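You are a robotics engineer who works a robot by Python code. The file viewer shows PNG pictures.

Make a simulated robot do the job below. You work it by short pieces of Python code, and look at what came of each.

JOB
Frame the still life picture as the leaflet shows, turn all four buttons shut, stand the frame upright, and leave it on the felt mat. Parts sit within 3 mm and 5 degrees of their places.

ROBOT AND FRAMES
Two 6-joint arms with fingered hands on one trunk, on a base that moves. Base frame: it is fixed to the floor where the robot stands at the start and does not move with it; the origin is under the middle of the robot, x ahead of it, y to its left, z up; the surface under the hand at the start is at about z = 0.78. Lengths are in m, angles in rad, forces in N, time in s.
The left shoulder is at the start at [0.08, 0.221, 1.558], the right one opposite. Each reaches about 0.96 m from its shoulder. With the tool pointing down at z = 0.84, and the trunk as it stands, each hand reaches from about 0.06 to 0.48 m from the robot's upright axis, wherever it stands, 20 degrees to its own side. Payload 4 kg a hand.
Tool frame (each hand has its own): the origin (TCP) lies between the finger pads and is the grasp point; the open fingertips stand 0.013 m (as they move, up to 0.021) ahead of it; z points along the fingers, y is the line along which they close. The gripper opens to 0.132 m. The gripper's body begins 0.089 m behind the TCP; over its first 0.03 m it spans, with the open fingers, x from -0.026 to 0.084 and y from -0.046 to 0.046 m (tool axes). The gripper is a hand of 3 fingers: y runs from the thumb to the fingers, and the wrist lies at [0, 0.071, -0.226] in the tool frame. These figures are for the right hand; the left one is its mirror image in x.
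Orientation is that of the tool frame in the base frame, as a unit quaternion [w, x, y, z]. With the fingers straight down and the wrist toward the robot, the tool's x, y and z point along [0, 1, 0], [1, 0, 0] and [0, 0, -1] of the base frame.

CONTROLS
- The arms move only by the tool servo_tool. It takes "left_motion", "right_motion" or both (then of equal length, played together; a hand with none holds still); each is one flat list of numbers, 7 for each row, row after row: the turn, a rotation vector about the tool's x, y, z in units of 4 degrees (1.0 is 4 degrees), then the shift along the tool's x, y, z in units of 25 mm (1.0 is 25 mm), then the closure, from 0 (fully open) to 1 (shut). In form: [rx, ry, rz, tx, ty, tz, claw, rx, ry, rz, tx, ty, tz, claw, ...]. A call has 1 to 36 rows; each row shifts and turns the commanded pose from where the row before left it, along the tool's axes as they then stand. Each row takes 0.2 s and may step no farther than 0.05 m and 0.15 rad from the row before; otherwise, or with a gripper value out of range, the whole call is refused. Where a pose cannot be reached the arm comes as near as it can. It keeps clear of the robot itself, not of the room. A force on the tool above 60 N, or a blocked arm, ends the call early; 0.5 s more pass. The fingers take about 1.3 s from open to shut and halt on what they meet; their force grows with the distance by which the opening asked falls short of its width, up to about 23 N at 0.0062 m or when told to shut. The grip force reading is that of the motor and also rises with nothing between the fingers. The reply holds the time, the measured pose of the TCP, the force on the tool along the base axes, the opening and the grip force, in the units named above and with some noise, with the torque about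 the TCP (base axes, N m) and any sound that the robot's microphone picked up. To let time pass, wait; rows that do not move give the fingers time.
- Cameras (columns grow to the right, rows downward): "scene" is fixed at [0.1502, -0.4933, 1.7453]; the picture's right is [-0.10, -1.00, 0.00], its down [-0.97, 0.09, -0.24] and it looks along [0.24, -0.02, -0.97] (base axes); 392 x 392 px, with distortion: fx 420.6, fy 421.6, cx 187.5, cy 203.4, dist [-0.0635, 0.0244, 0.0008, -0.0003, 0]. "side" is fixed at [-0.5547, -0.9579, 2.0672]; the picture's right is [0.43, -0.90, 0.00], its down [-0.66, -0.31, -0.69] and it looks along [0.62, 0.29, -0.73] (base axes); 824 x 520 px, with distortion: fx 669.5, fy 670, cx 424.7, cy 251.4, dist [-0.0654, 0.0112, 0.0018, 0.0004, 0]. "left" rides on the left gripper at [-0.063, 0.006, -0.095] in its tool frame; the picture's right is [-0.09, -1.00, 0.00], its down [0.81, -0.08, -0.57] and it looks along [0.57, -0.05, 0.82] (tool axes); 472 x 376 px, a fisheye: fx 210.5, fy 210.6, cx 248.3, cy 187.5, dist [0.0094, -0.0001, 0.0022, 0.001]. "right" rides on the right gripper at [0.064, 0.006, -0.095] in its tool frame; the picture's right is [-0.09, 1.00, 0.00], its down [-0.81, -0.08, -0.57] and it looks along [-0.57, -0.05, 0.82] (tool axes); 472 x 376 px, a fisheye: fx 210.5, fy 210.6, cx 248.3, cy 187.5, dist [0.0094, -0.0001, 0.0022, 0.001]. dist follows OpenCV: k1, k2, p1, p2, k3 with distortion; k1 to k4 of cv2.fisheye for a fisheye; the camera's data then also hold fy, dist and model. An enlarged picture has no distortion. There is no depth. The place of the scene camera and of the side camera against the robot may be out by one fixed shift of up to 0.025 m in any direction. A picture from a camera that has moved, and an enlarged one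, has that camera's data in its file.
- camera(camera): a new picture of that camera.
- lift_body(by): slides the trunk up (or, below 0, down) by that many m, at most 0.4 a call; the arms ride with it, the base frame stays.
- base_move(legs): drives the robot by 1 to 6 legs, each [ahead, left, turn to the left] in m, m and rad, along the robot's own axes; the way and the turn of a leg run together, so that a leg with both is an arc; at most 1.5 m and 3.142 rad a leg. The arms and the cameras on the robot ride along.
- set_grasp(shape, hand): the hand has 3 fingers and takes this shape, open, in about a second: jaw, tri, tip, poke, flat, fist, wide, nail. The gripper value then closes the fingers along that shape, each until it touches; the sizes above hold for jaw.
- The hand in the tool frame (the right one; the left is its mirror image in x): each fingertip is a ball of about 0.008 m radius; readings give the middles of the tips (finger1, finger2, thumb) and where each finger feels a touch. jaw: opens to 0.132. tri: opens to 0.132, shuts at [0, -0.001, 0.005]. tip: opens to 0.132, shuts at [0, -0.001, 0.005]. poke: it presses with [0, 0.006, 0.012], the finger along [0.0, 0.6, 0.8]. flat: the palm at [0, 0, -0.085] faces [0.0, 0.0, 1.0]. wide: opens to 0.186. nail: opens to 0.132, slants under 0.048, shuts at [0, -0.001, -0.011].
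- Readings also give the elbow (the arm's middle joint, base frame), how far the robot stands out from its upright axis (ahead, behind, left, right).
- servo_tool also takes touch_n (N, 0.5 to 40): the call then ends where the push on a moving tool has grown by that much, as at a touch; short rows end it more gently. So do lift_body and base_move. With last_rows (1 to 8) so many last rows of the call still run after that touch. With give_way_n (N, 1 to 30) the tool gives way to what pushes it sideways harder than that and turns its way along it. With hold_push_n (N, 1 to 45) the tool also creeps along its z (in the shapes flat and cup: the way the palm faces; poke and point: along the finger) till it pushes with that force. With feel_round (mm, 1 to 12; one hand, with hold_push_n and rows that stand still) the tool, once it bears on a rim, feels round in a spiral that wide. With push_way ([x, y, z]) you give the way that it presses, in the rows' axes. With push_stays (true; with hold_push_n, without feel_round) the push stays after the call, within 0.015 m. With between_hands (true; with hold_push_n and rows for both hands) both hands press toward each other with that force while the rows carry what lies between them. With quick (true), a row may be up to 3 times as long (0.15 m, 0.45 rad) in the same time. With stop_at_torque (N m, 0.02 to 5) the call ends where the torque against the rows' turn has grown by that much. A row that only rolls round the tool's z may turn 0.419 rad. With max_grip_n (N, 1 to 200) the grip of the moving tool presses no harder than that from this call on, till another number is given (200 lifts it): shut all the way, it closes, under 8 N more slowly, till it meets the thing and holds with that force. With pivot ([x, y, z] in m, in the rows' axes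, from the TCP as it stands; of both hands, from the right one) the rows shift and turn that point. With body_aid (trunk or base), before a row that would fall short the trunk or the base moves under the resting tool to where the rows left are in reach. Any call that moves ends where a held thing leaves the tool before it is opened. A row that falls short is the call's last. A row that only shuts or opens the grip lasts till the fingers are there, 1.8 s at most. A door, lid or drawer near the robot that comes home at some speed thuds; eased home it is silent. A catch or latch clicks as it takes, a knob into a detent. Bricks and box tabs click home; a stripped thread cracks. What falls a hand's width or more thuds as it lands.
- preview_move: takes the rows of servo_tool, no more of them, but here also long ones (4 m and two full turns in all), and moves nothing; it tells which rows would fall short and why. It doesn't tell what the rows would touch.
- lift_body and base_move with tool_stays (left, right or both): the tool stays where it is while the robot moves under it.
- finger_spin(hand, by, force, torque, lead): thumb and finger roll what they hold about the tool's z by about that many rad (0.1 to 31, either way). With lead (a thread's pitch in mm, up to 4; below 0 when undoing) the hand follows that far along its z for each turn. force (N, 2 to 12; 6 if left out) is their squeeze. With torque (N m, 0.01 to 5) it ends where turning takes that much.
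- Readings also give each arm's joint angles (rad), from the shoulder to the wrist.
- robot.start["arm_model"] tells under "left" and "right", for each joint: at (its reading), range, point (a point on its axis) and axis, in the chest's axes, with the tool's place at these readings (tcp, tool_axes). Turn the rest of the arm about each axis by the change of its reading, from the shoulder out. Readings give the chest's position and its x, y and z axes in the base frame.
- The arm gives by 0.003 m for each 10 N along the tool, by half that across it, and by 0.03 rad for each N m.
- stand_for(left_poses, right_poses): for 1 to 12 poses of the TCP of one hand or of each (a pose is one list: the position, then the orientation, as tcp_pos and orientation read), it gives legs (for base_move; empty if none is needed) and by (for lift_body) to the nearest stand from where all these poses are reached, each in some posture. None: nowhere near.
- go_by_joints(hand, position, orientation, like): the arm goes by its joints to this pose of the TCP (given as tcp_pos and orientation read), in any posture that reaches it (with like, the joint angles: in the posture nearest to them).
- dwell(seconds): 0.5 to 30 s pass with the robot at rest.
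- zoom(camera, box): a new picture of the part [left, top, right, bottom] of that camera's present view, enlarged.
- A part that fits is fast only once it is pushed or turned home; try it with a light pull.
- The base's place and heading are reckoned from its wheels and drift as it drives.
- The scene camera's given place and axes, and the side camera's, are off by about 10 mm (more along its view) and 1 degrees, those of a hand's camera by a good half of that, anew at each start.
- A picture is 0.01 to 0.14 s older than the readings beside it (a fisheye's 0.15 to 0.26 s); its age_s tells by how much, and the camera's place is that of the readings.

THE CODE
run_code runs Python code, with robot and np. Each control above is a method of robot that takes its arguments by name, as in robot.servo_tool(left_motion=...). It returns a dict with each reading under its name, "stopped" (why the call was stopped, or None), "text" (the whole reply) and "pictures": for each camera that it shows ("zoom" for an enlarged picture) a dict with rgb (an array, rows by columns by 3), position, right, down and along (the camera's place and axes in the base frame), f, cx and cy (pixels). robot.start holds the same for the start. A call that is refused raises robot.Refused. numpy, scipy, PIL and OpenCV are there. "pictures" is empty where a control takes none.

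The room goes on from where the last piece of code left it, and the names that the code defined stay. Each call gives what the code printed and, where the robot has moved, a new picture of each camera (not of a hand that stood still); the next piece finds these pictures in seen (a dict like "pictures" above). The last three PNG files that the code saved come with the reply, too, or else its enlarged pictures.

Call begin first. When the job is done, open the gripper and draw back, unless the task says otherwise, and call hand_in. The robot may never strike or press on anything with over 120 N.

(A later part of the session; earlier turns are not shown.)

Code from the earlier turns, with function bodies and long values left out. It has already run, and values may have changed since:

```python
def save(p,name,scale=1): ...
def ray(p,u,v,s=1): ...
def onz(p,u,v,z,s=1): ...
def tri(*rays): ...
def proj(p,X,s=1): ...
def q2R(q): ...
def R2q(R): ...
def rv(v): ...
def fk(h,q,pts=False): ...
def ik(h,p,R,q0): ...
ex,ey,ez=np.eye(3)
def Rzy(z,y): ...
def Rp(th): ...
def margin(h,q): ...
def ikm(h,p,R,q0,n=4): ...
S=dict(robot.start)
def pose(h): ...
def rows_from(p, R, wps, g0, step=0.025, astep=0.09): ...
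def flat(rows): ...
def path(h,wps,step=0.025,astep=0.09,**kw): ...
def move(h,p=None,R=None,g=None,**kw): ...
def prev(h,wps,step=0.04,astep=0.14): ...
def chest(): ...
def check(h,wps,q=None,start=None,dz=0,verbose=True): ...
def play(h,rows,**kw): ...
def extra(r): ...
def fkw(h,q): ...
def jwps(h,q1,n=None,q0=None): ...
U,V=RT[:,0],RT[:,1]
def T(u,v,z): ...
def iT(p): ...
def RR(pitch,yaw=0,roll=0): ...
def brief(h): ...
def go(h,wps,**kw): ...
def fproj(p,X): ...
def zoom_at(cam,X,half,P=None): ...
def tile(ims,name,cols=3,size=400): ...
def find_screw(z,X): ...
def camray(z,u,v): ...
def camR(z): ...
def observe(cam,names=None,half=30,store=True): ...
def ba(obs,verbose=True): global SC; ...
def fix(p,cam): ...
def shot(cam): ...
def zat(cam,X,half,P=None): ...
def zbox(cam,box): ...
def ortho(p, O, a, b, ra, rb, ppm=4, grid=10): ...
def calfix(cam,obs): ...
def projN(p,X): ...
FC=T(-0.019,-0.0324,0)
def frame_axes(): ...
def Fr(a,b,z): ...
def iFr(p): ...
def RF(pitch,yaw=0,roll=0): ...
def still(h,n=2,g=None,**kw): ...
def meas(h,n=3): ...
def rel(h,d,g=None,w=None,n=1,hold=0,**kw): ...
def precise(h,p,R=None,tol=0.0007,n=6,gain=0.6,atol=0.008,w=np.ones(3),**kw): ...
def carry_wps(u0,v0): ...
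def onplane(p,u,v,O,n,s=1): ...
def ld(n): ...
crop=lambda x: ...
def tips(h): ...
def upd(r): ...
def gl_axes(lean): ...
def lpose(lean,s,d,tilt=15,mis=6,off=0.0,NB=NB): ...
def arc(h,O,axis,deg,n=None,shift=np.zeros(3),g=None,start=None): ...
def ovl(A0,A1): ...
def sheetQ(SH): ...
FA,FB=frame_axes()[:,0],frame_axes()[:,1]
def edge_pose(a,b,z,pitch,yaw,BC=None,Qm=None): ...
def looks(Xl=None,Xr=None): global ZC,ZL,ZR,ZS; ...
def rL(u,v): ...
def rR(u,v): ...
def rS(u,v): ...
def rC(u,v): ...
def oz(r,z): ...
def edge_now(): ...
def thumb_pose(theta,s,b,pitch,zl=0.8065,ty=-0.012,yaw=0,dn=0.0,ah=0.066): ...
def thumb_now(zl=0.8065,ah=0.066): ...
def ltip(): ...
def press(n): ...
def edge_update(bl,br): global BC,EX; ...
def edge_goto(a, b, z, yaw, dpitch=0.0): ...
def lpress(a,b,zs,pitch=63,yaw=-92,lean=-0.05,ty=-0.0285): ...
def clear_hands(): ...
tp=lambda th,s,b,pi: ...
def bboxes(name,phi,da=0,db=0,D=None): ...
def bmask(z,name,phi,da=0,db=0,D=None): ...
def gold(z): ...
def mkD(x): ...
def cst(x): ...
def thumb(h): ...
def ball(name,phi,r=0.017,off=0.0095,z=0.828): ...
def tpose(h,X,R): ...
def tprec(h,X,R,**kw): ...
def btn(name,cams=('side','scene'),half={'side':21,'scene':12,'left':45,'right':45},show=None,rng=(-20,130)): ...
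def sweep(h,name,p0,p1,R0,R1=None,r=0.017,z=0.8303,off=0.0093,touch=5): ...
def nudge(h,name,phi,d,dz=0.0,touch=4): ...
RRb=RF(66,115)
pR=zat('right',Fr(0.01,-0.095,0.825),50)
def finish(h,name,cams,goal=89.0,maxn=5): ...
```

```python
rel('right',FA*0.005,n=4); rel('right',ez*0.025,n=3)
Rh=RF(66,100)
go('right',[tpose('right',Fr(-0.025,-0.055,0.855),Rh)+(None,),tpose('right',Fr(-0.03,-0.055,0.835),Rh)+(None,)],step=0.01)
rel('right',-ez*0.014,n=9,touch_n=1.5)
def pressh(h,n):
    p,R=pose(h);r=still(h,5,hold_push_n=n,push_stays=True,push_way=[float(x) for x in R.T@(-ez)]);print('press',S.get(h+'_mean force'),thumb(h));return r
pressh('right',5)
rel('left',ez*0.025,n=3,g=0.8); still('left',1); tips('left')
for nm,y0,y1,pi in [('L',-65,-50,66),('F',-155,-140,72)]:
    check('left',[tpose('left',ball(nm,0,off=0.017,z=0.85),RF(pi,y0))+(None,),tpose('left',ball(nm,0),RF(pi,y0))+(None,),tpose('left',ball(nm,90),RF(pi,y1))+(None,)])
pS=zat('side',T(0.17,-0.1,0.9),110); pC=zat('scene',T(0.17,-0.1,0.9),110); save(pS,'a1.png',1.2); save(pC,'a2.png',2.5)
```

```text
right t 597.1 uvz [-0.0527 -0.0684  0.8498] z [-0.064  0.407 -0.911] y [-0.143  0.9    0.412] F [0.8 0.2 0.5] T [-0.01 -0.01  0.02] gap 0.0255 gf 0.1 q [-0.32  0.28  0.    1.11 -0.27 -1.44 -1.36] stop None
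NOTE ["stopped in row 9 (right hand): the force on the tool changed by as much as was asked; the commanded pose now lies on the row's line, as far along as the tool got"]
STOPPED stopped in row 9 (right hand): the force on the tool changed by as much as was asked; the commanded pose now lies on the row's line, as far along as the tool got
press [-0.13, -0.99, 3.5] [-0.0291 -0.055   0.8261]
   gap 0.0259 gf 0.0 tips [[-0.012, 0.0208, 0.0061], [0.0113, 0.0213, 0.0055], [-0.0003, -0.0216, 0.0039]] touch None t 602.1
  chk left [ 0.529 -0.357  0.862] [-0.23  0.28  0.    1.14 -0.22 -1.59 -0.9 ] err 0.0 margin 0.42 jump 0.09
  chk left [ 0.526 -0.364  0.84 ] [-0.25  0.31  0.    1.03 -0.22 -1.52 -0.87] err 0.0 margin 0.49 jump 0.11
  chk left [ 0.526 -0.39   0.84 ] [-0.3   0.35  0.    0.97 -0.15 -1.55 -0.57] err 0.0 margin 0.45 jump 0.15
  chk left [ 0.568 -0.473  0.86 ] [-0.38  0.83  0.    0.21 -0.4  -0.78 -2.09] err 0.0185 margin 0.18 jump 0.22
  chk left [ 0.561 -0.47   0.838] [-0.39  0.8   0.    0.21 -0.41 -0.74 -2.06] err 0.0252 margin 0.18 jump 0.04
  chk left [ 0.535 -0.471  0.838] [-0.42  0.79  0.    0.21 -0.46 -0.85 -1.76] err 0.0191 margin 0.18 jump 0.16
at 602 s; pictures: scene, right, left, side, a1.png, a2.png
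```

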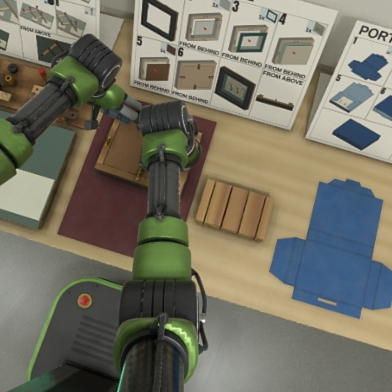

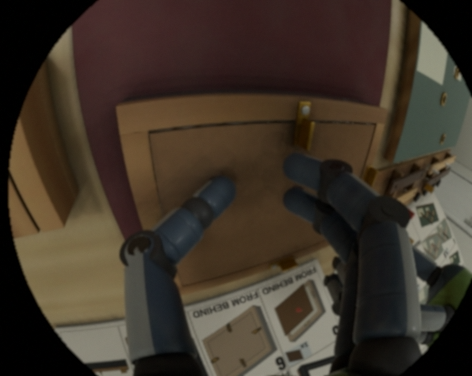

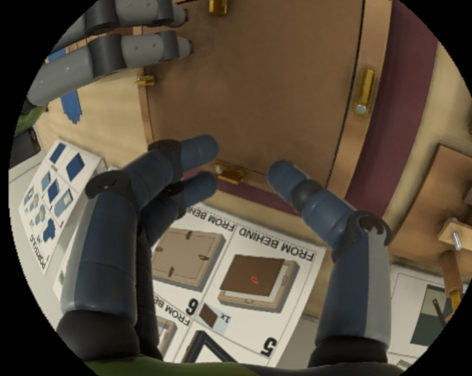

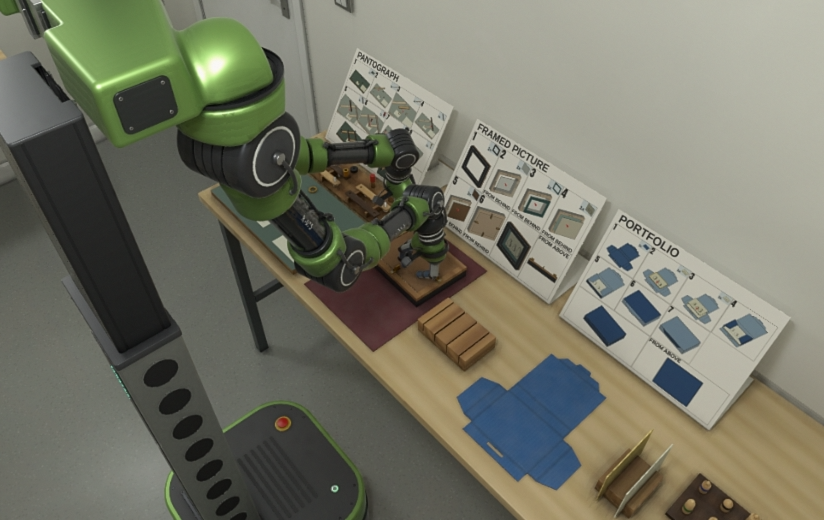

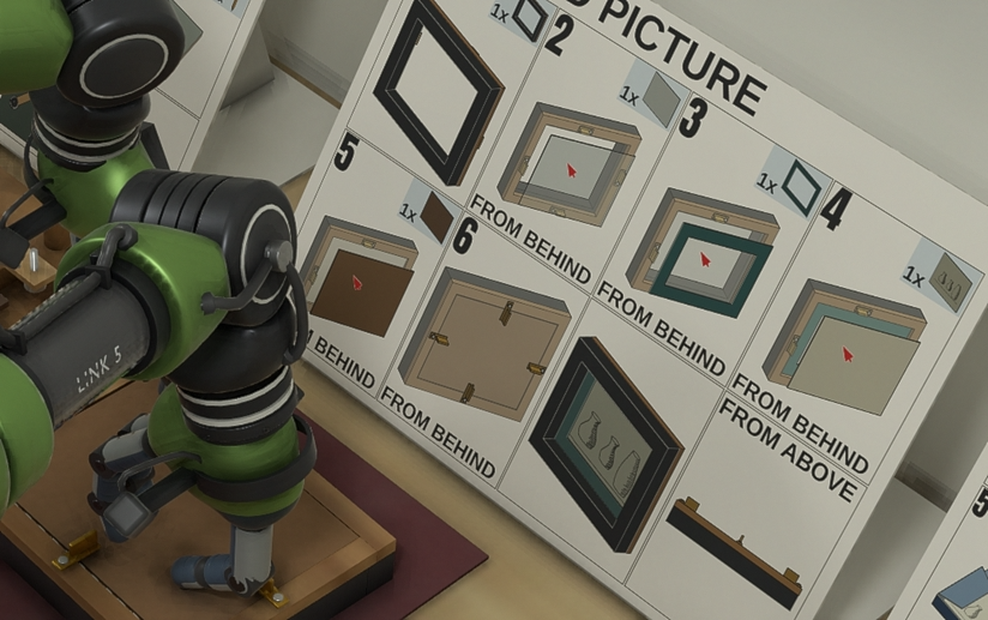

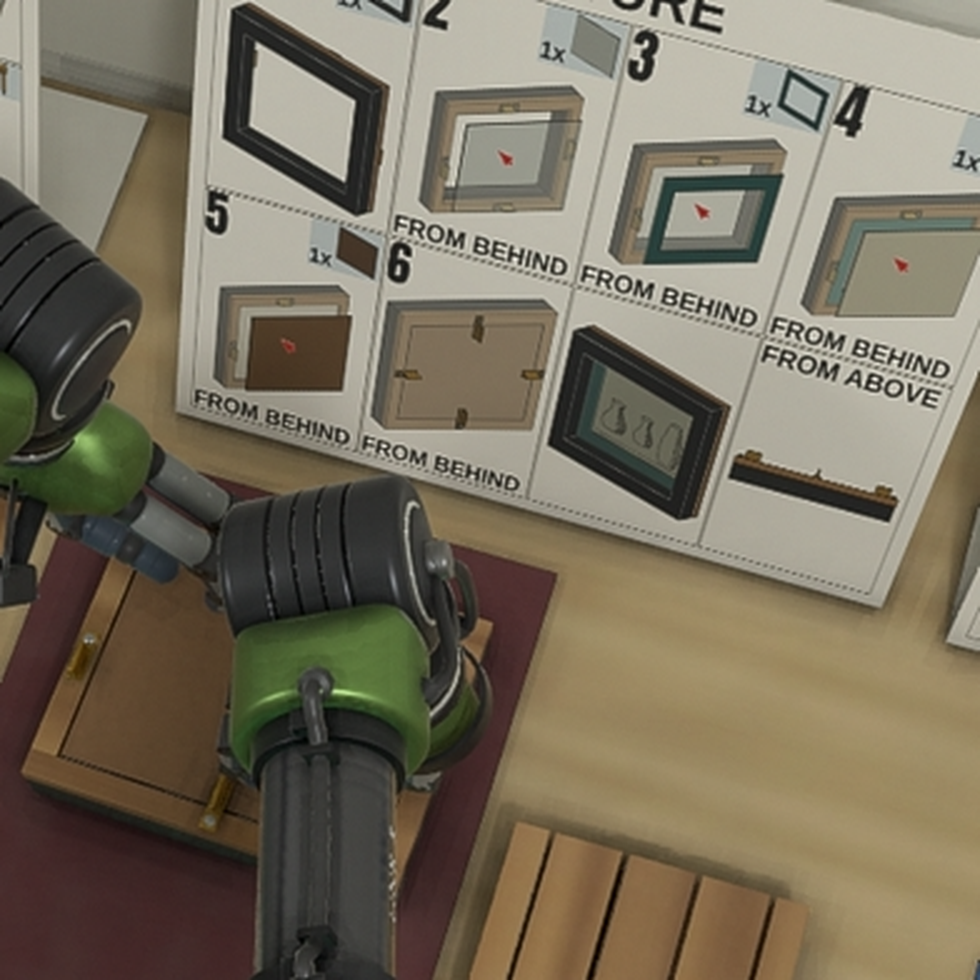

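```python
RL=RF(66,-65)
go('left',[tpose('left',ball('L',0,off=0.017,z=0.853),RL)+(None,)],step=0.012,astep=0.08)
go('left',[tpose('left',ball('L',0,off=0.0165,z=0.833),RL)+(None,)],step=0.005,touch_n=2)
tprec('left',ball('L',0,off=0.0155,z=0.8303),RL,n=3)
btn('L',cams=('left',))
pL=zat('left',Fr(-0.01,0.10,0.825),70);save(pL,'a2.png',1.5)
```

```text
left t 603.8 uvz [-0.0292  0.0676  0.8669] z [ 0.17  -0.368 -0.914] y [ 0.37  -0.836  0.405] F [0.1 0.5 0. ] T [ 0.01 -0.01  0.02] gap 0.0261 gf 0.1 q [-0.23  0.25  0.    1.19 -0.23 -1.61 -0.91] stop None
left t 605.3 uvz [-0.0246  0.0632  0.8442] z [ 0.158 -0.369 -0.916] y [ 0.375 -0.836  0.401] F [-0.  -1.  -0.4] T [-0.    0.03 -0.01] gap 0.0261 gf 0.1 q [-0.24  0.3   0.    1.06 -0.22 -1.54 -0.89] stop None
left t 608.1 uvz [-0.0262  0.0642  0.8426] z [ 0.17  -0.374 -0.912] y [ 0.377 -0.83   0.411] F [ 0.1 -0.3 -0.1] T [-0.   -0.02  0.  ] gap 0.0261 gf 0.0 q [-0.23  0.28  0.    1.08 -0.22 -1.53 -0.88] stop None
thumb [-0.0165  0.1127  0.8302] want [-0.017   0.113   0.8303]
L left phi 0.2 off [-0.8  2.4] iou 0.95
at 608 s; pictures: scene, left, side, b.png, a2.png
```

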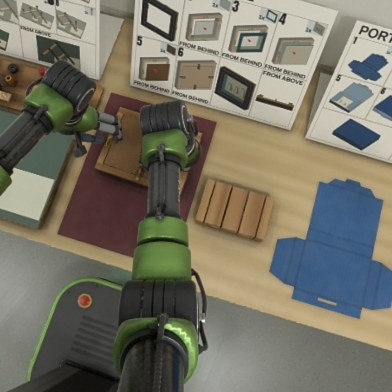

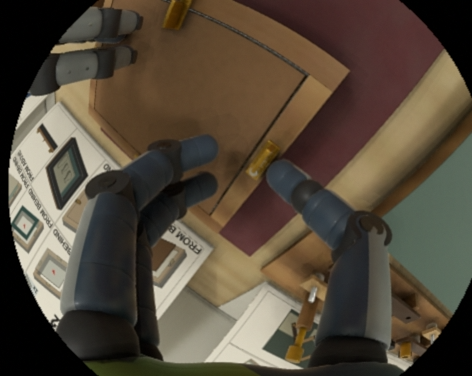

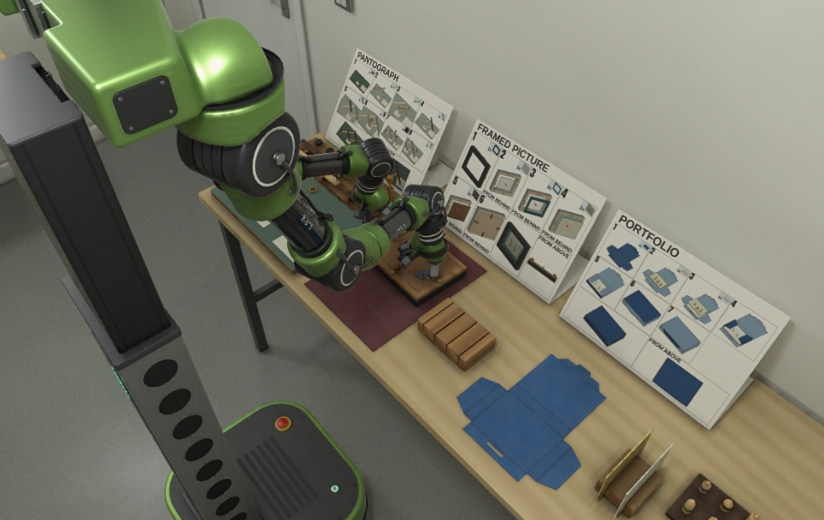

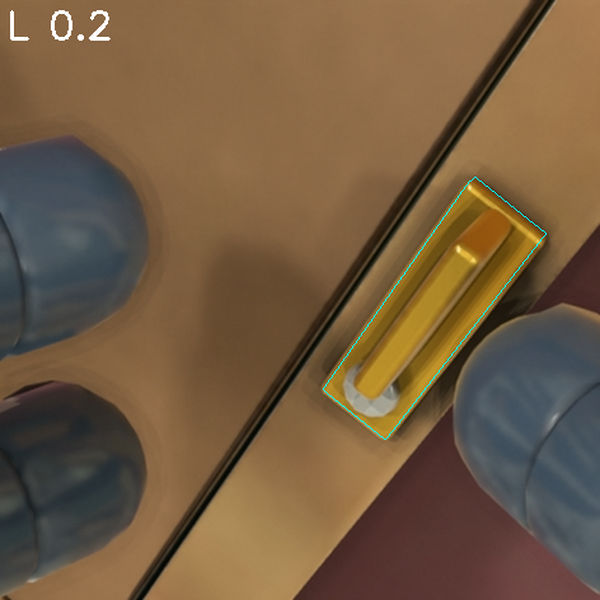

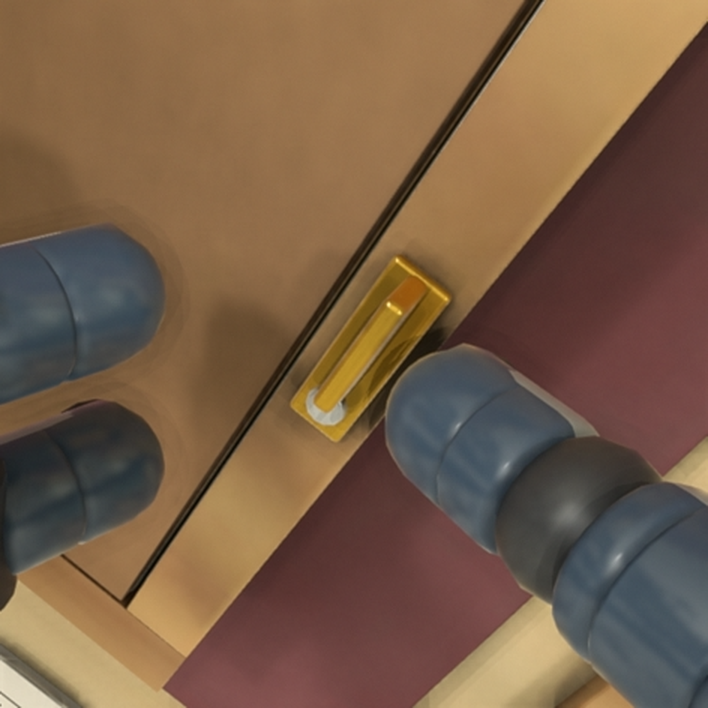

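```python
FC=FC+FB*0.0012
sweep('left','L',0,78,RL,RF(66,-52))
print(finish('left','L',('left',)))
```

```text
left t 612.3 uvz [-0.0187  0.0379  0.8412] z [ 0.24  -0.323 -0.916] y [ 0.55  -0.732  0.402] F [-0.8 -0.1 -1.6] T [-0.01  0.03  0.01] gap 0.0258 gf 0.0 q [-0.3   0.32  0.    1.02 -0.17 -1.57 -0.62] stop None
meanF [-0.63  0.62 -0.41] thumb [-0.0121  0.0834  0.8291] want [-0.0126  0.0828  0.8303] [None, None, [0.0052, -0.0172, 0.0069]]
L left phi 77.0 off [-1.1  0.3] iou 0.57
no reading
None
at 613 s; pictures: scene, left, side, b.png
```

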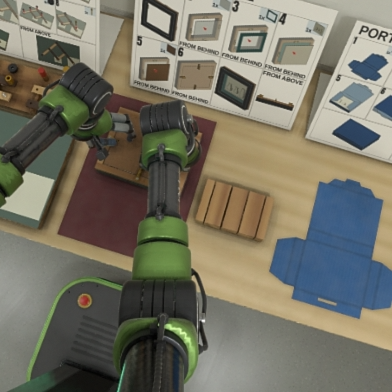

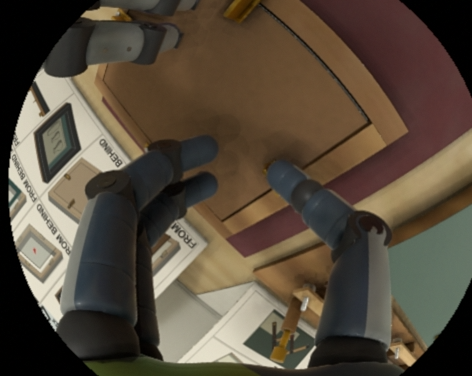

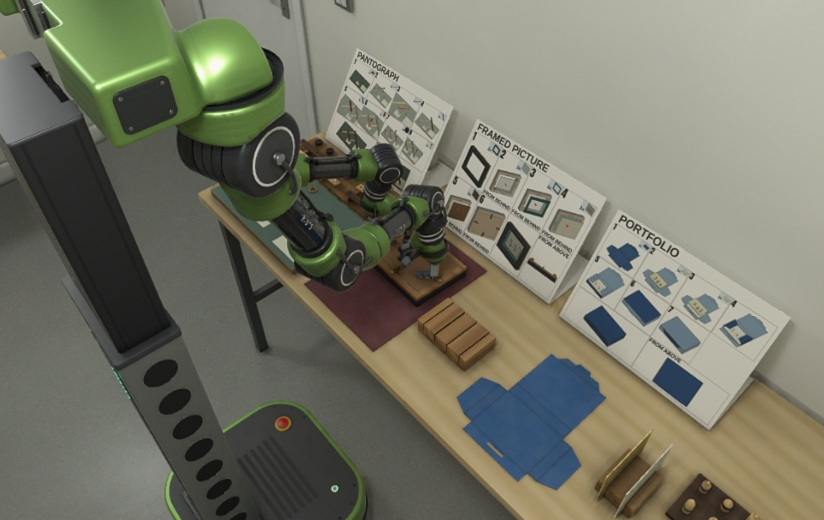

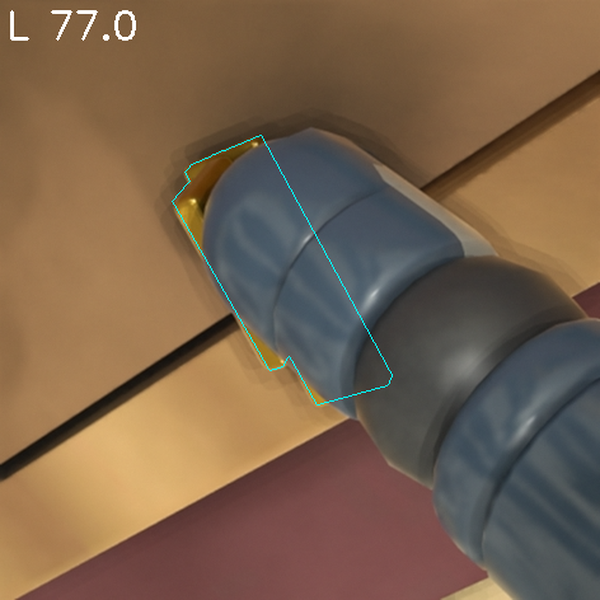

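```python
btn('L',cams=('right','scene'),half={'right':22,'scene':12},rng=(50,125))
```

```text
L right phi 46.0 off [-7.9  4. ] iou 0.07
L scene phi 76.4 off [ 1.2 -0.6] iou 0.8
at 613 s; pictures: b.png
```

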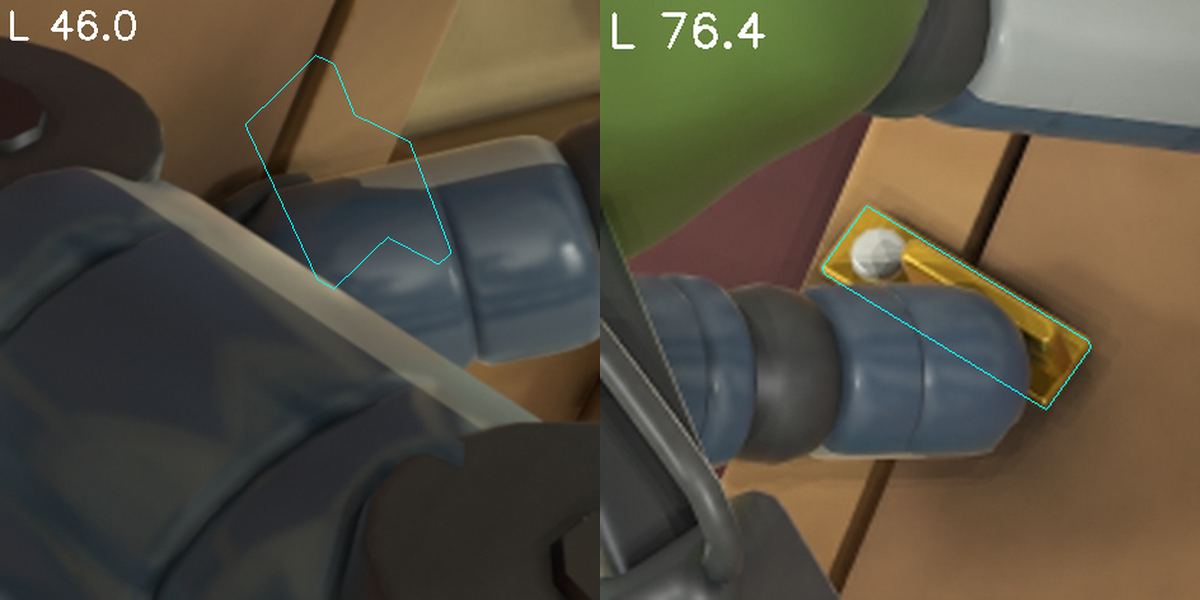

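```python
def finish(h,name,cams,goal=88.8,maxn=5,q=0.7):
    for i in range(maxn):
        res=[x for x in btn(name,cams=cams,rng=(50,125)) if x[3]>q]
        if not res: print('no reading'); return
        ph=np.mean([x[0] for x in res])
        if ph>=goal: return ph
        d=float(np.clip(np.radians(90.3-ph)*0.0155*0.8,0.0007,0.0025))
        nudge(h,name,ph+4,d)
    return btn(name,cams=cams,rng=(50,125))
print(finish('left','L',('scene',)))
```

```text
L scene phi 76.4 off [ 1.2 -0.6] iou 0.8
meanF [-0.62  0.41 -0.16] thumb [-0.0099  0.0825  0.8309] [None, None, [0.0067, -0.0178, 0.0072]]
L scene phi 85.5 off [ 1.2 -0.6] iou 0.82
meanF [-0.9   0.13  0.05] thumb [-0.0103  0.0838  0.8303] [None, None, [0.0065, -0.0182, 0.0076]]
L scene phi 85.9 off [ 1.3 -0.7] iou 0.82
meanF [-1.82 -0.03 -0.36] thumb [-0.0089  0.0831  0.829 ] [None, None, [0.0059, -0.0188, 0.0071]]
L scene phi 90.1 off [ 1.3 -0.7] iou 0.81
90.08010727676641
at 617 s; pictures: scene, left, side, b.png
```

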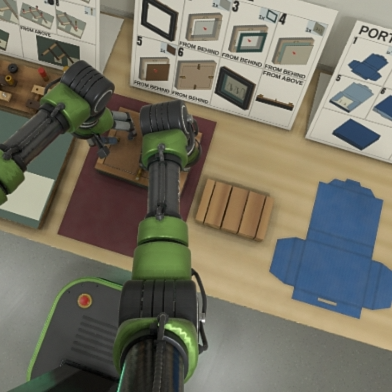

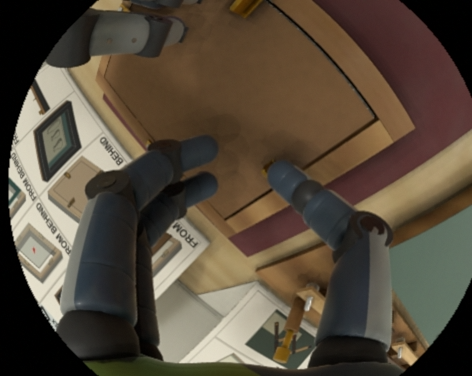

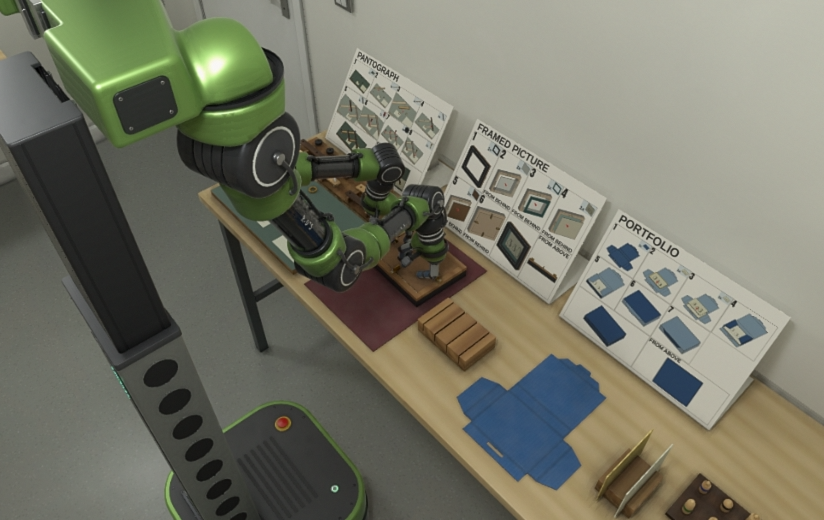

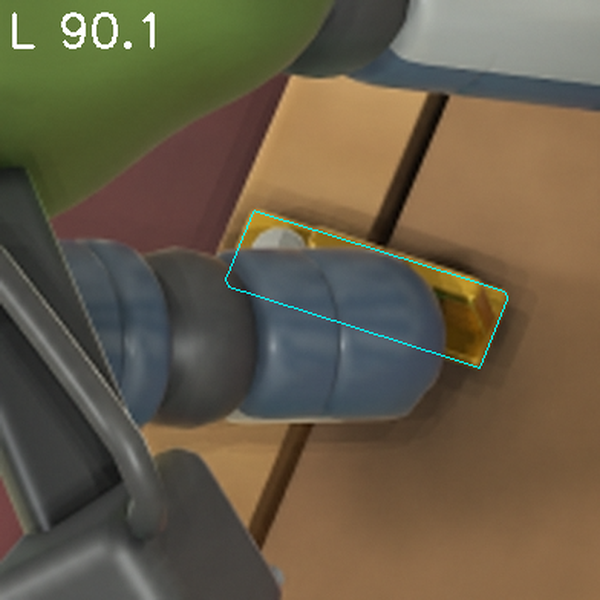

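```python
rel('left',-FA*0.005,n=4); rel('left',ez*0.028,n=3)
for dz in (0,-0.03):
  for yw,pi,lean in [(-112,66,0),(-112,66,-0.1),(-120,72,-0.1)]:
    Rf=rv(V*lean)@RF(pi,yw); print(dz,yw,pi,lean)
    check('left',[tpose('left',ball('F',0,off=0.017,z=0.853),Rf)+(None,),tpose('left',ball('F',0,off=0.016),Rf)+(None,),tpose('left',ball('F',90),Rf)+(None,)],dz=dz)
check('right',[pose('right')+(None,)],dz=-0.03)
btn('L',cams=('left','scene'))
```

```text
0 -112 66 0
  chk left [ 0.575 -0.484  0.866] [-0.35  0.84  0.    0.21 -0.33 -1.02 -1.44] err 0.0244 margin 0.18 jump 0.29
  chk left [ 0.574 -0.483  0.841] [-0.35  0.81  0.    0.21 -0.35 -0.98 -1.42] err 0.0366 margin 0.18 jump 0.05
  chk left [ 0.541 -0.477  0.841] [-0.38  0.79  0.    0.21 -0.34 -1.   -1.4 ] err 0.0174 margin 0.18 jump 0.03
0 -112 66 -0.1
  chk left [ 0.574 -0.483  0.865] [-0.36  0.82  0.    0.21 -0.39 -0.95 -1.38] err 0.0092 margin 0.18 jump 0.25
  chk left [ 0.573 -0.483  0.84 ] [-0.36  0.79  0.    0.21 -0.41 -0.91 -1.35] err 0.0218 margin 0.18 jump 0.05
  chk left [ 0.54  -0.476  0.84 ] [-0.39  0.77  0.    0.21 -0.4  -0.93 -1.33] err 0.0027 margin 0.18 jump 0.03
0 -120 72 -0.1
  chk left [ 0.571 -0.482  0.863] [-0.4   0.82  0.    0.21 -0.53 -0.94 -1.39] err 0.0081 margin 0.18 jump 0.27
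  chk left [ 0.57  -0.482  0.838] [-0.4   0.79  0.    0.21 -0.55 -0.9  -1.36] err 0.0209 margin 0.18 jump 0.05
  chk left [ 0.537 -0.475  0.838] [-0.44  0.77  0.    0.21 -0.54 -0.92 -1.34] err 0.0024 margin 0.18 jump 0.04
-0.03 -112 66 0
  chk left [ 0.575 -0.484  0.866] [-0.34  0.88  0.    0.21 -0.32 -1.08 -1.47] err 0.0099 margin 0.18 jump 0.26
  chk left [ 0.574 -0.483  0.841] [-0.35  0.85  0.    0.21 -0.33 -1.03 -1.45] err 0.0213 margin 0.18 jump 0.05
  chk left [ 0.541 -0.477  0.841] [-0.38  0.83  0.    0.21 -0.32 -1.06 -1.43] err 0.0018 margin 0.18 jump 0.03
-0.03 -112 66 -0.1
  chk left [ 0.574 -0.483  0.865] [-0.36  0.73  0.    0.49 -0.35 -1.14 -1.47] err 0.0 margin 0.31 jump 0.19
  chk left [ 0.573 -0.483  0.84 ] [-0.36  0.83  0.    0.21 -0.39 -0.96 -1.39] err 0.0059 margin 0.18 jump 0.28
  chk left [ 0.54  -0.476  0.84 ] [-0.39  0.9   0.    0.03 -0.41 -0.9  -1.32] err 0.0111 margin 0.0 jump 0.18
-0.03 -120 72 -0.1
  chk left [ 0.571 -0.482  0.863] [-0.4   0.71  0.    0.51 -0.47 -1.13 -1.51] err 0.0 margin 0.3 jump 0.15
  chk left [ 0.57  -0.482  0.838] [-0.4   0.83  0.    0.21 -0.52 -0.95 -1.4 ] err 0.0049 margin 0.18 jump 0.3
  chk left [ 0.537 -0.475  0.838] [-0.44  0.89  0.    0.03 -0.56 -0.9  -1.31] err 0.0115 margin 0.0 jump 0.18
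  chk right [ 0.45  -0.47   0.839] [-0.32  0.27  0.    1.17 -0.27 -1.49 -1.38] err 0.0 margin 0.52 jump 0.11
L left phi 89.2 off [1.6 0.6] iou 0.69
L scene phi 89.4 off [ 1.5 -0.6] iou 0.86
at 620 s; pictures: scene, left, side, b.png
```

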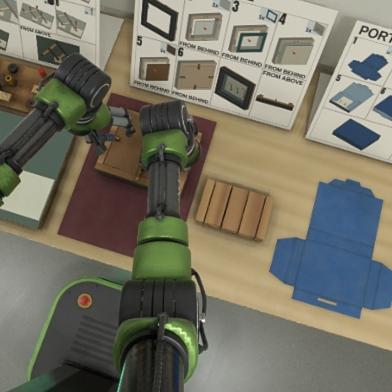

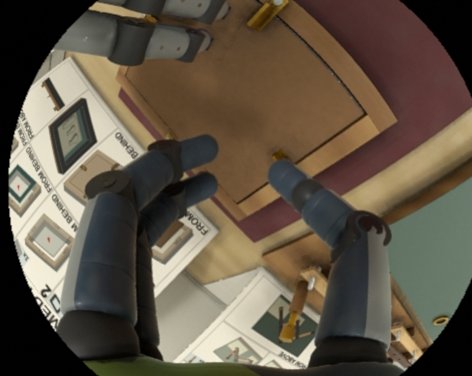

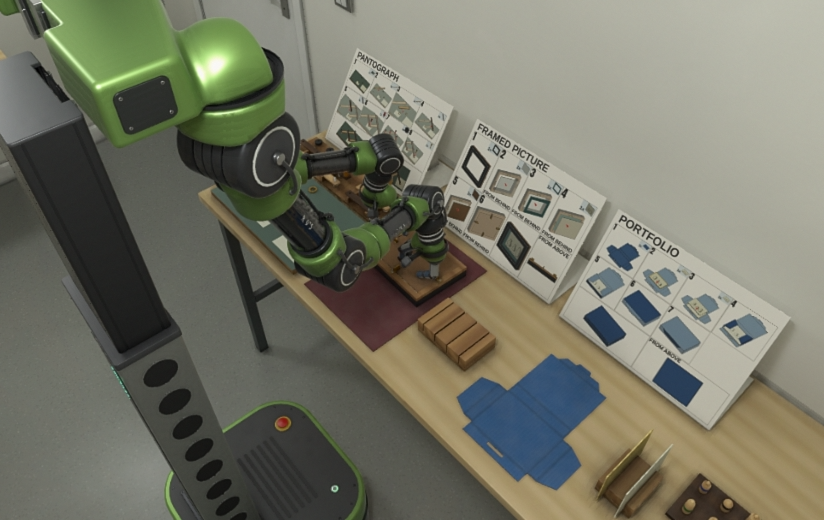

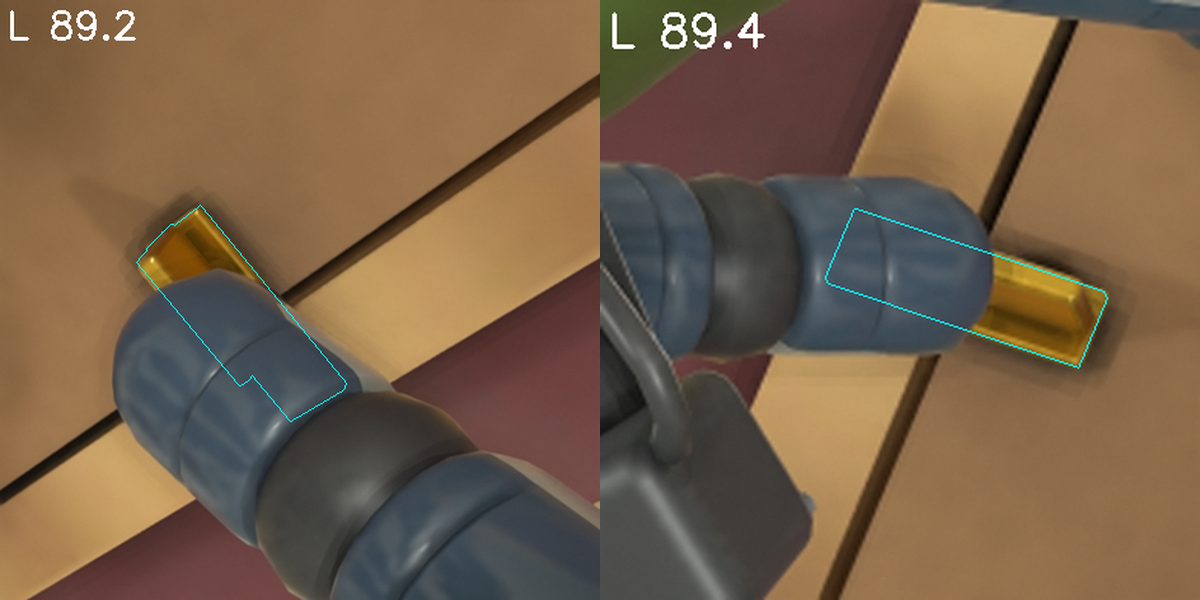

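```python
rel('right',ez*0.015,n=3)
Rf=rv(V*-0.08)@RF(68,-115)
ok1,_=check('left',[pose('left')+(None,),tpose('left',ball('F',0,off=0.017,z=0.853),Rf)+(None,),tpose('left',ball('F',0,off=0.016),Rf)+(None,),tpose('left',ball('F',90),Rf)+(None,)],dz=-0.085)
Rh=RF(66,100)
ok2,_=check('right',[pose('right')+(None,),tpose('right',Fr(-0.048,-0.07,0.826),Rh)+(None,)],dz=-0.085)
print(ok1,ok2)
```

```text
chk left [ 0.525 -0.387  0.871] [-0.3   0.28  0.    1.41 -0.18 -1.92 -0.68] err 0.0 margin 0.09 jump 0.26
  chk left [ 0.573 -0.483  0.865] [-0.37  0.64  0.    0.83 -0.35 -1.38 -1.59] err 0.0 margin 0.13 jump 0.13
  chk left [ 0.572 -0.483  0.84 ] [-0.37  0.67  0.    0.7  -0.36 -1.29 -1.55] err 0.0 margin 0.67 jump 0.13
  chk left [ 0.539 -0.476  0.84 ] [-0.4   0.54  0.    0.92 -0.35 -1.39 -1.56] err 0.0 margin 0.62 jump 0.22
  chk right [ 0.451 -0.47   0.853] [-0.32  0.24  0.    1.41 -0.27 -1.69 -1.44] err 0.0 margin 0.31 jump 0.29
  chk right [ 0.429 -0.475  0.84 ] [-0.3   0.19  0.    1.45 -0.28 -1.67 -1.45] err 0.0 margin 0.33 jump 0.06
True True
at 621 s; pictures: scene, right, side
```

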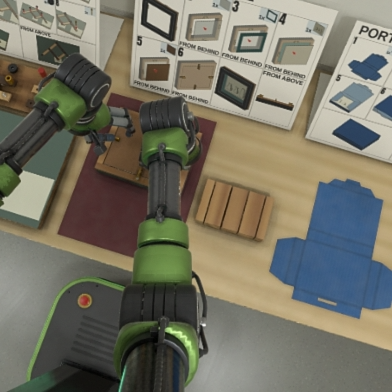

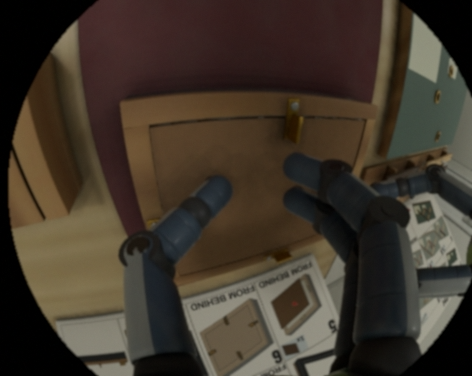

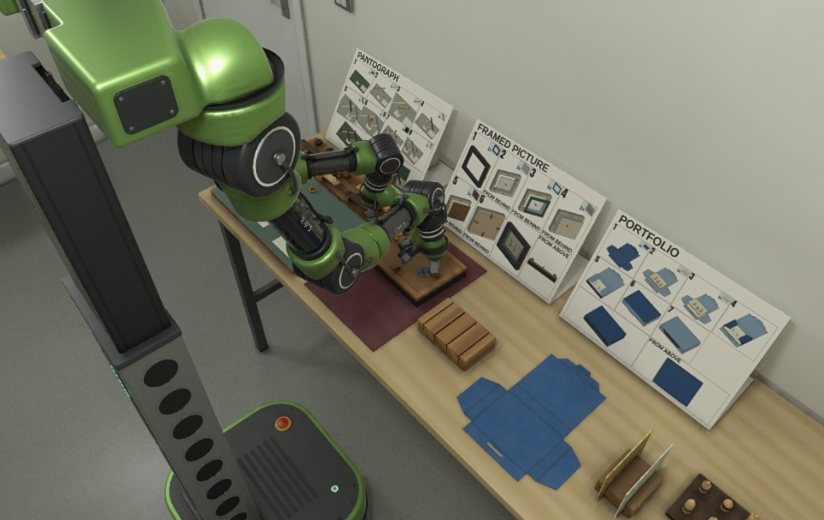

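```python
Rh=rv(V*0.06)@RF(62,88)
Rh=RF(62,80)
go('right',[tpose('right',Fr(-0.052,-0.072,0.845),Rh)+(None,)],step=0.01)
go('left',[tpose('left',Fr(0.03,0.07,0.86),RF(66,-85))+(None,)],step=0.012)
r=upd(robot.lift_body(by=-0.08,tool_stays='both')); print(r['stopped']); brief('left'); brief('right')
go('right',[tpose('right',Fr(-0.052,-0.072,0.835),Rh)+(None,)],step=0.01)
rel('right',-ez*0.014,n=9,touch_n=1.5); pressh('right',5)
go('left',[tpose('left',ball('F',0,off=0.017,z=0.853),Rf)+(None,)],step=0.012,astep=0.08)
pL=zat('left',Fr(0.075,0.01,0.825),90);save(pL,'a2.png',1.5)
```

```text
right t 621.9 uvz [-0.0694 -0.084   0.8602] z [ 0.088  0.459 -0.884] y [0.167 0.868 0.467] F [-0.3 -0.6  0.2] T [-0.    0.01  0.  ] gap 0.0256 gf 0.0 q [-0.27  0.16  0.    1.29 -0.19 -1.54 -1.09] stop None
left t 623.9 uvz [0.014  0.02   0.8743] z [ 0.032 -0.405 -0.914] y [ 0.07  -0.911  0.406] F [0.1 0.1 0. ] T [-0.01  0.01  0.03] gap 0.0249 gf 0.1 q [-0.29  0.45  0.    0.92 -0.26 -1.47 -1.16] stop None
None
left t 625.8 uvz [0.0142 0.0199 0.8746] z [ 0.035 -0.405 -0.914] y [ 0.072 -0.911  0.406] F [-0.8  0.1  0.5] T [ 0.03  0.   -0.01] gap 0.0249 gf 0.0 q [-0.29  0.4   0.    1.24 -0.27 -1.73 -1.23] stop None
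right t 625.8 uvz [-0.0683 -0.0849  0.8608] z [ 0.086  0.462 -0.883] y [0.168 0.866 0.47 ] F [-0.6 -0.5  0.6] T [0.   0.   0.02] gap 0.0256 gf 0.1 q [-0.27  0.13  0.    1.56 -0.19 -1.78 -1.14] stop None
right t 626.6 uvz [-0.0686 -0.0842  0.8485] z [ 0.086  0.462 -0.883] y [0.168 0.866 0.47 ] F [0.1 0.  0.4] T [ 0.   -0.03 -0.02] gap 0.0256 gf 0.1 q [-0.28  0.13  0.    1.52 -0.19 -1.75 -1.13] stop None
NOTE ["stopped in row 7 (right hand): the force on the tool changed by as much as was asked; the commanded pose now lies on the row's line, as far along as the tool got"]
STOPPED stopped in row 7 (right hand): the force on the tool changed by as much as was asked; the commanded pose now lies on the row's line, as far along as the tool got
press [-0.79, -0.77, 3.67] [-0.0516 -0.07    0.8264]
left t 632.2 uvz [ 0.0639 -0.0314  0.8655] z [-0.086 -0.338 -0.937] y [-0.431 -0.835  0.341] F [ 0.1 -0.4 -0.7] T [ 0.01 -0.03 -0.01] gap 0.0249 gf 0.0 q [-0.37  0.62  0.    0.86 -0.35 -1.38 -1.59] stop None
at 632 s; pictures: scene, right, left, side, a2.png
```

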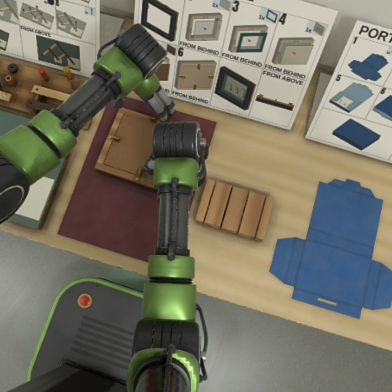

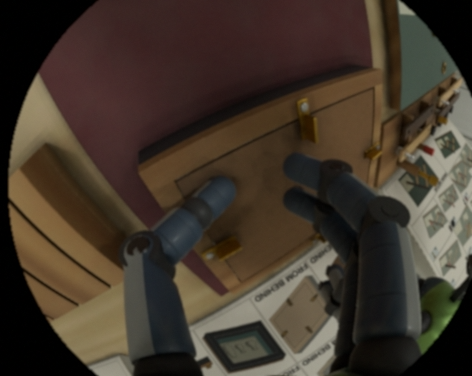

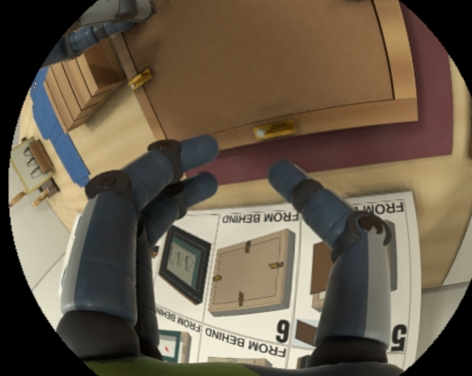

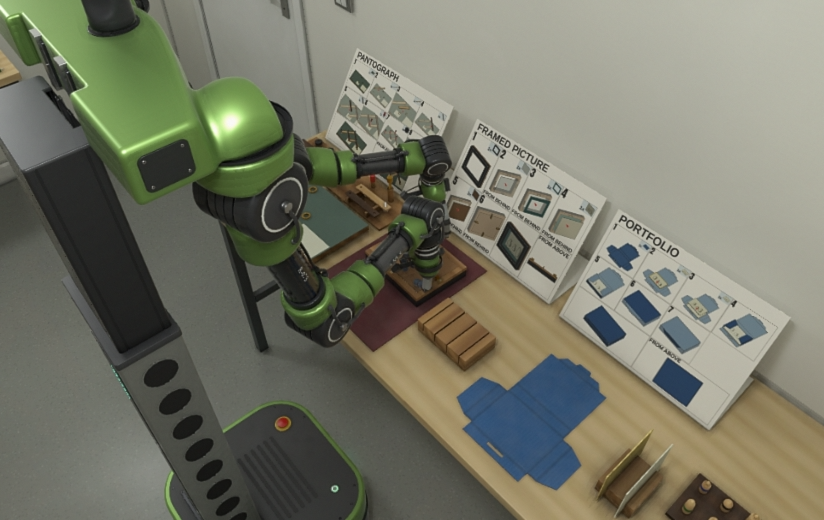

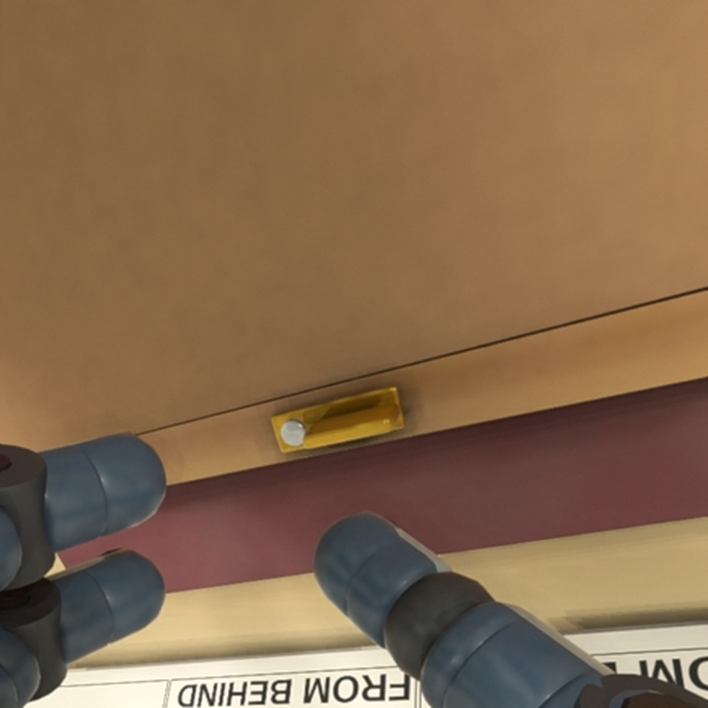

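```python
btn('F',cams=('left',),show=[])
go('left',[tpose('left',ball('F',0,off=0.0165,z=0.833),Rf)+(None,)],step=0.005,touch_n=2)
tprec('left',ball('F',0,off=0.0155,z=0.8303),Rf,n=3)
sweep('left','F',0,78,Rf,rv(V*-0.08)@RF(68,-112))
print(finish('left','F',('left',)))
```

```text
F left phi -0.2 off [2.  1.3] iou 0.94
left t 633.6 uvz [ 0.0641 -0.0313  0.8445] z [-0.085 -0.339 -0.937] y [-0.43  -0.836  0.341] F [ 0.8 -0.5 -0.6] T [-0.01 -0.02 -0.02] gap 0.0249 gf 0.2 q [-0.37  0.64  0.    0.76 -0.35 -1.31 -1.56] stop None
left t 636.3 uvz [ 0.0624 -0.0323  0.8422] z [-0.087 -0.338 -0.937] y [-0.429 -0.836  0.342] F [-0.5 -0.4  0.1] T [-0.01 -0.01  0.  ] gap 0.0249 gf 0.1 q [-0.37  0.64  0.    0.75 -0.35 -1.3  -1.56] stop None
thumb [0.0901 0.0167 0.8303] want [0.0905 0.017  0.8303]
left t 640.6 uvz [ 0.0328 -0.036   0.8435] z [-0.07  -0.346 -0.936] y [-0.394 -0.852  0.345] F [ 1.6  1.7 -0.6] T [ 0.02 -0.02  0.  ] gap 0.0259 gf 0.2 q [-0.4   0.52  0.    0.95 -0.35 -1.4  -1.52] stop None
meanF [ 0.54  0.52 -0.22] thumb [0.0592 0.0128 0.8325] want [0.0603 0.0126 0.8303] [None, None, [0.001, -0.0159, 0.0092]]
F left phi 74.9 off [1.8 0.7] iou 0.85
meanF [-0.16  1.14  0.47] thumb [0.0601 0.0101 0.8315] [None, None, [0.0026, -0.0151, 0.0078]]
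F left phi 81.9 off [ 1.  -1.2] iou 0.85
meanF [0.4  0.93 0.54] thumb [0.0586 0.0079 0.8315] [None, None, [0.0027, -0.0159, 0.0093]]
F left phi 88.9 off [-0.5 -0.4] iou 0.89
88.85195373928504
at 644 s; pictures: scene, left, side, b.png
```

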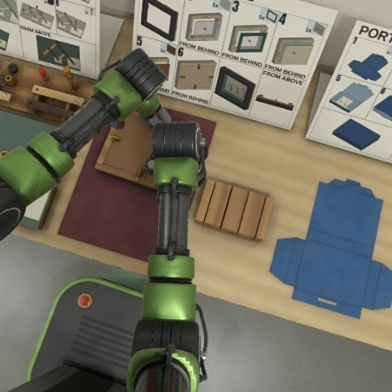

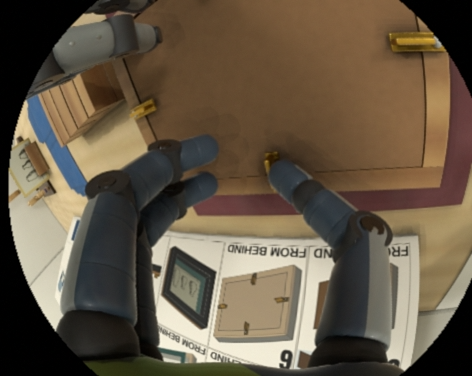

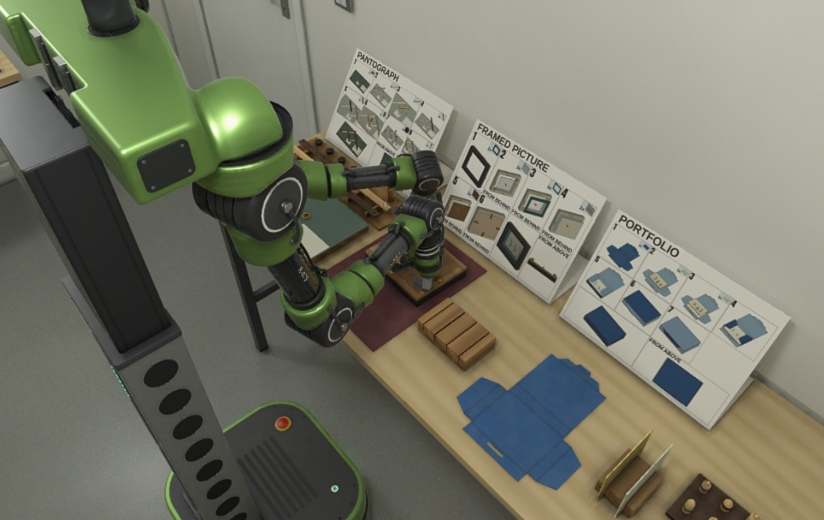

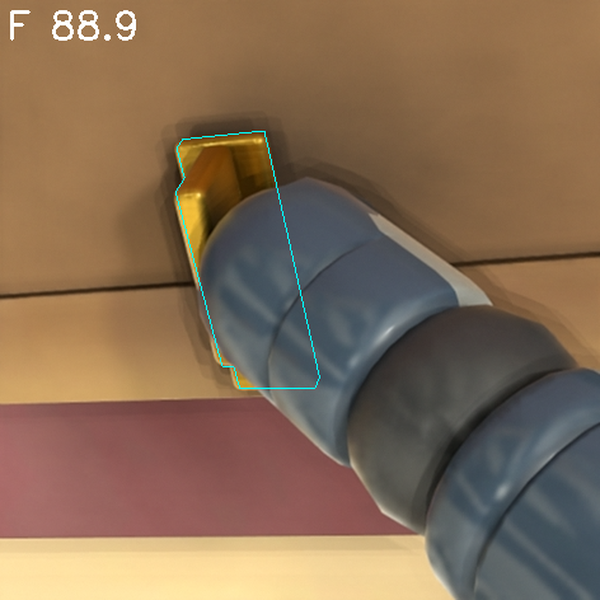

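```python
nudge('left','F',90,0.0007)
btn('F',cams=('left',),show=[])
rel('left',FB*0.006,n=4); rel('left',ez*0.03,n=3)
rel('right',ez*0.03,n=3)
r=upd(robot.lift_body(by=0.08)); brief('left'); brief('right')
go('left',[(Fr(0.0,0.19,0.97),RF(55,-70),0.45)])
go('right',[(Fr(-0.06,-0.22,0.97),RF(55,70),0.45)])
ims=[]
for k in 'NRFL': btn(k,cams=('scene','side'),show=ims,rng=(50,125))
tile(ims,'b.png',cols=4,size=350)
pC=zat('scene',Fr(0,0,0.815),62); save(pC,'a2.png',3)
pS=zat('side',Fr(0,0,0.815),70); save(pS,'a1.png',1.5)
```

```text
meanF [0.91 1.82 0.35] thumb [0.061  0.0084 0.8309] [None, None, [0.0033, -0.0167, 0.0087]]
F left phi 92.5 off [-1.3  0.3] iou 0.86
left t 650.4 uvz [ 0.0329 -0.035   0.9521] z [-0.07  -0.346 -0.936] y [-0.394 -0.852  0.345] F [ 0.   0.9 -0.5] T [-0.01  0.01 -0.02] gap 0.0262 gf 0.0 q [-0.4   0.5   0.    1.08 -0.35 -1.5  -1.56] stop None
right t 650.4 uvz [-0.0676 -0.0828  0.9473] z [ 0.086  0.461 -0.883] y [0.168 0.867 0.468] F [ 0.5 -0.3  1. ] T [-0.01  0.01  0.02] gap 0.0266 gf 0.0 q [-0.28  0.14  0.    1.58 -0.19 -1.81 -1.14] stop None
left t 652.8 uvz [-0.0177  0.1599  0.9693] z [ 0.19 -0.54 -0.82] y [ 0.272 -0.773  0.573] F [ 0.4 -0.1  0.8] T [-0.01  0.02 -0.03] gap 0.0719 gf 0.1 q [ 0.06  0.19  0.    1.56 -0.09 -1.77 -1.31] stop None
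right t 654.7 uvz [-0.0797 -0.2521  0.9688] z [ 0.205  0.539 -0.817] y [0.285 0.766 0.577] F [ 0.4  0.3 -0.3] T [-0.02  0.01 -0.01] gap 0.0721 gf 0.1 q [ 0.19  0.04  0.    1.75 -0.09 -1.79 -1.42] stop None
N scene phi 89.7 off [1.6 0.2] iou 0.98
N side phi 50.0 off [0. 0.] iou 0.0
R scene phi 89.0 off [ 0.  -0.2] iou 0.97
R side phi 90.8 off [0.6 0.1] iou 0.79
F scene phi 89.5 off [-0.1 -1.1] iou 0.97
F side phi 50.0 off [0. 0.] iou 0.0
L scene phi 90.0 off [ 1.4 -0.7] iou 0.93
L side phi 89.8 off [0.6 0.2] iou 0.79
at 655 s; pictures: scene, right, left, side, b.png, a2.png, a1.png
```

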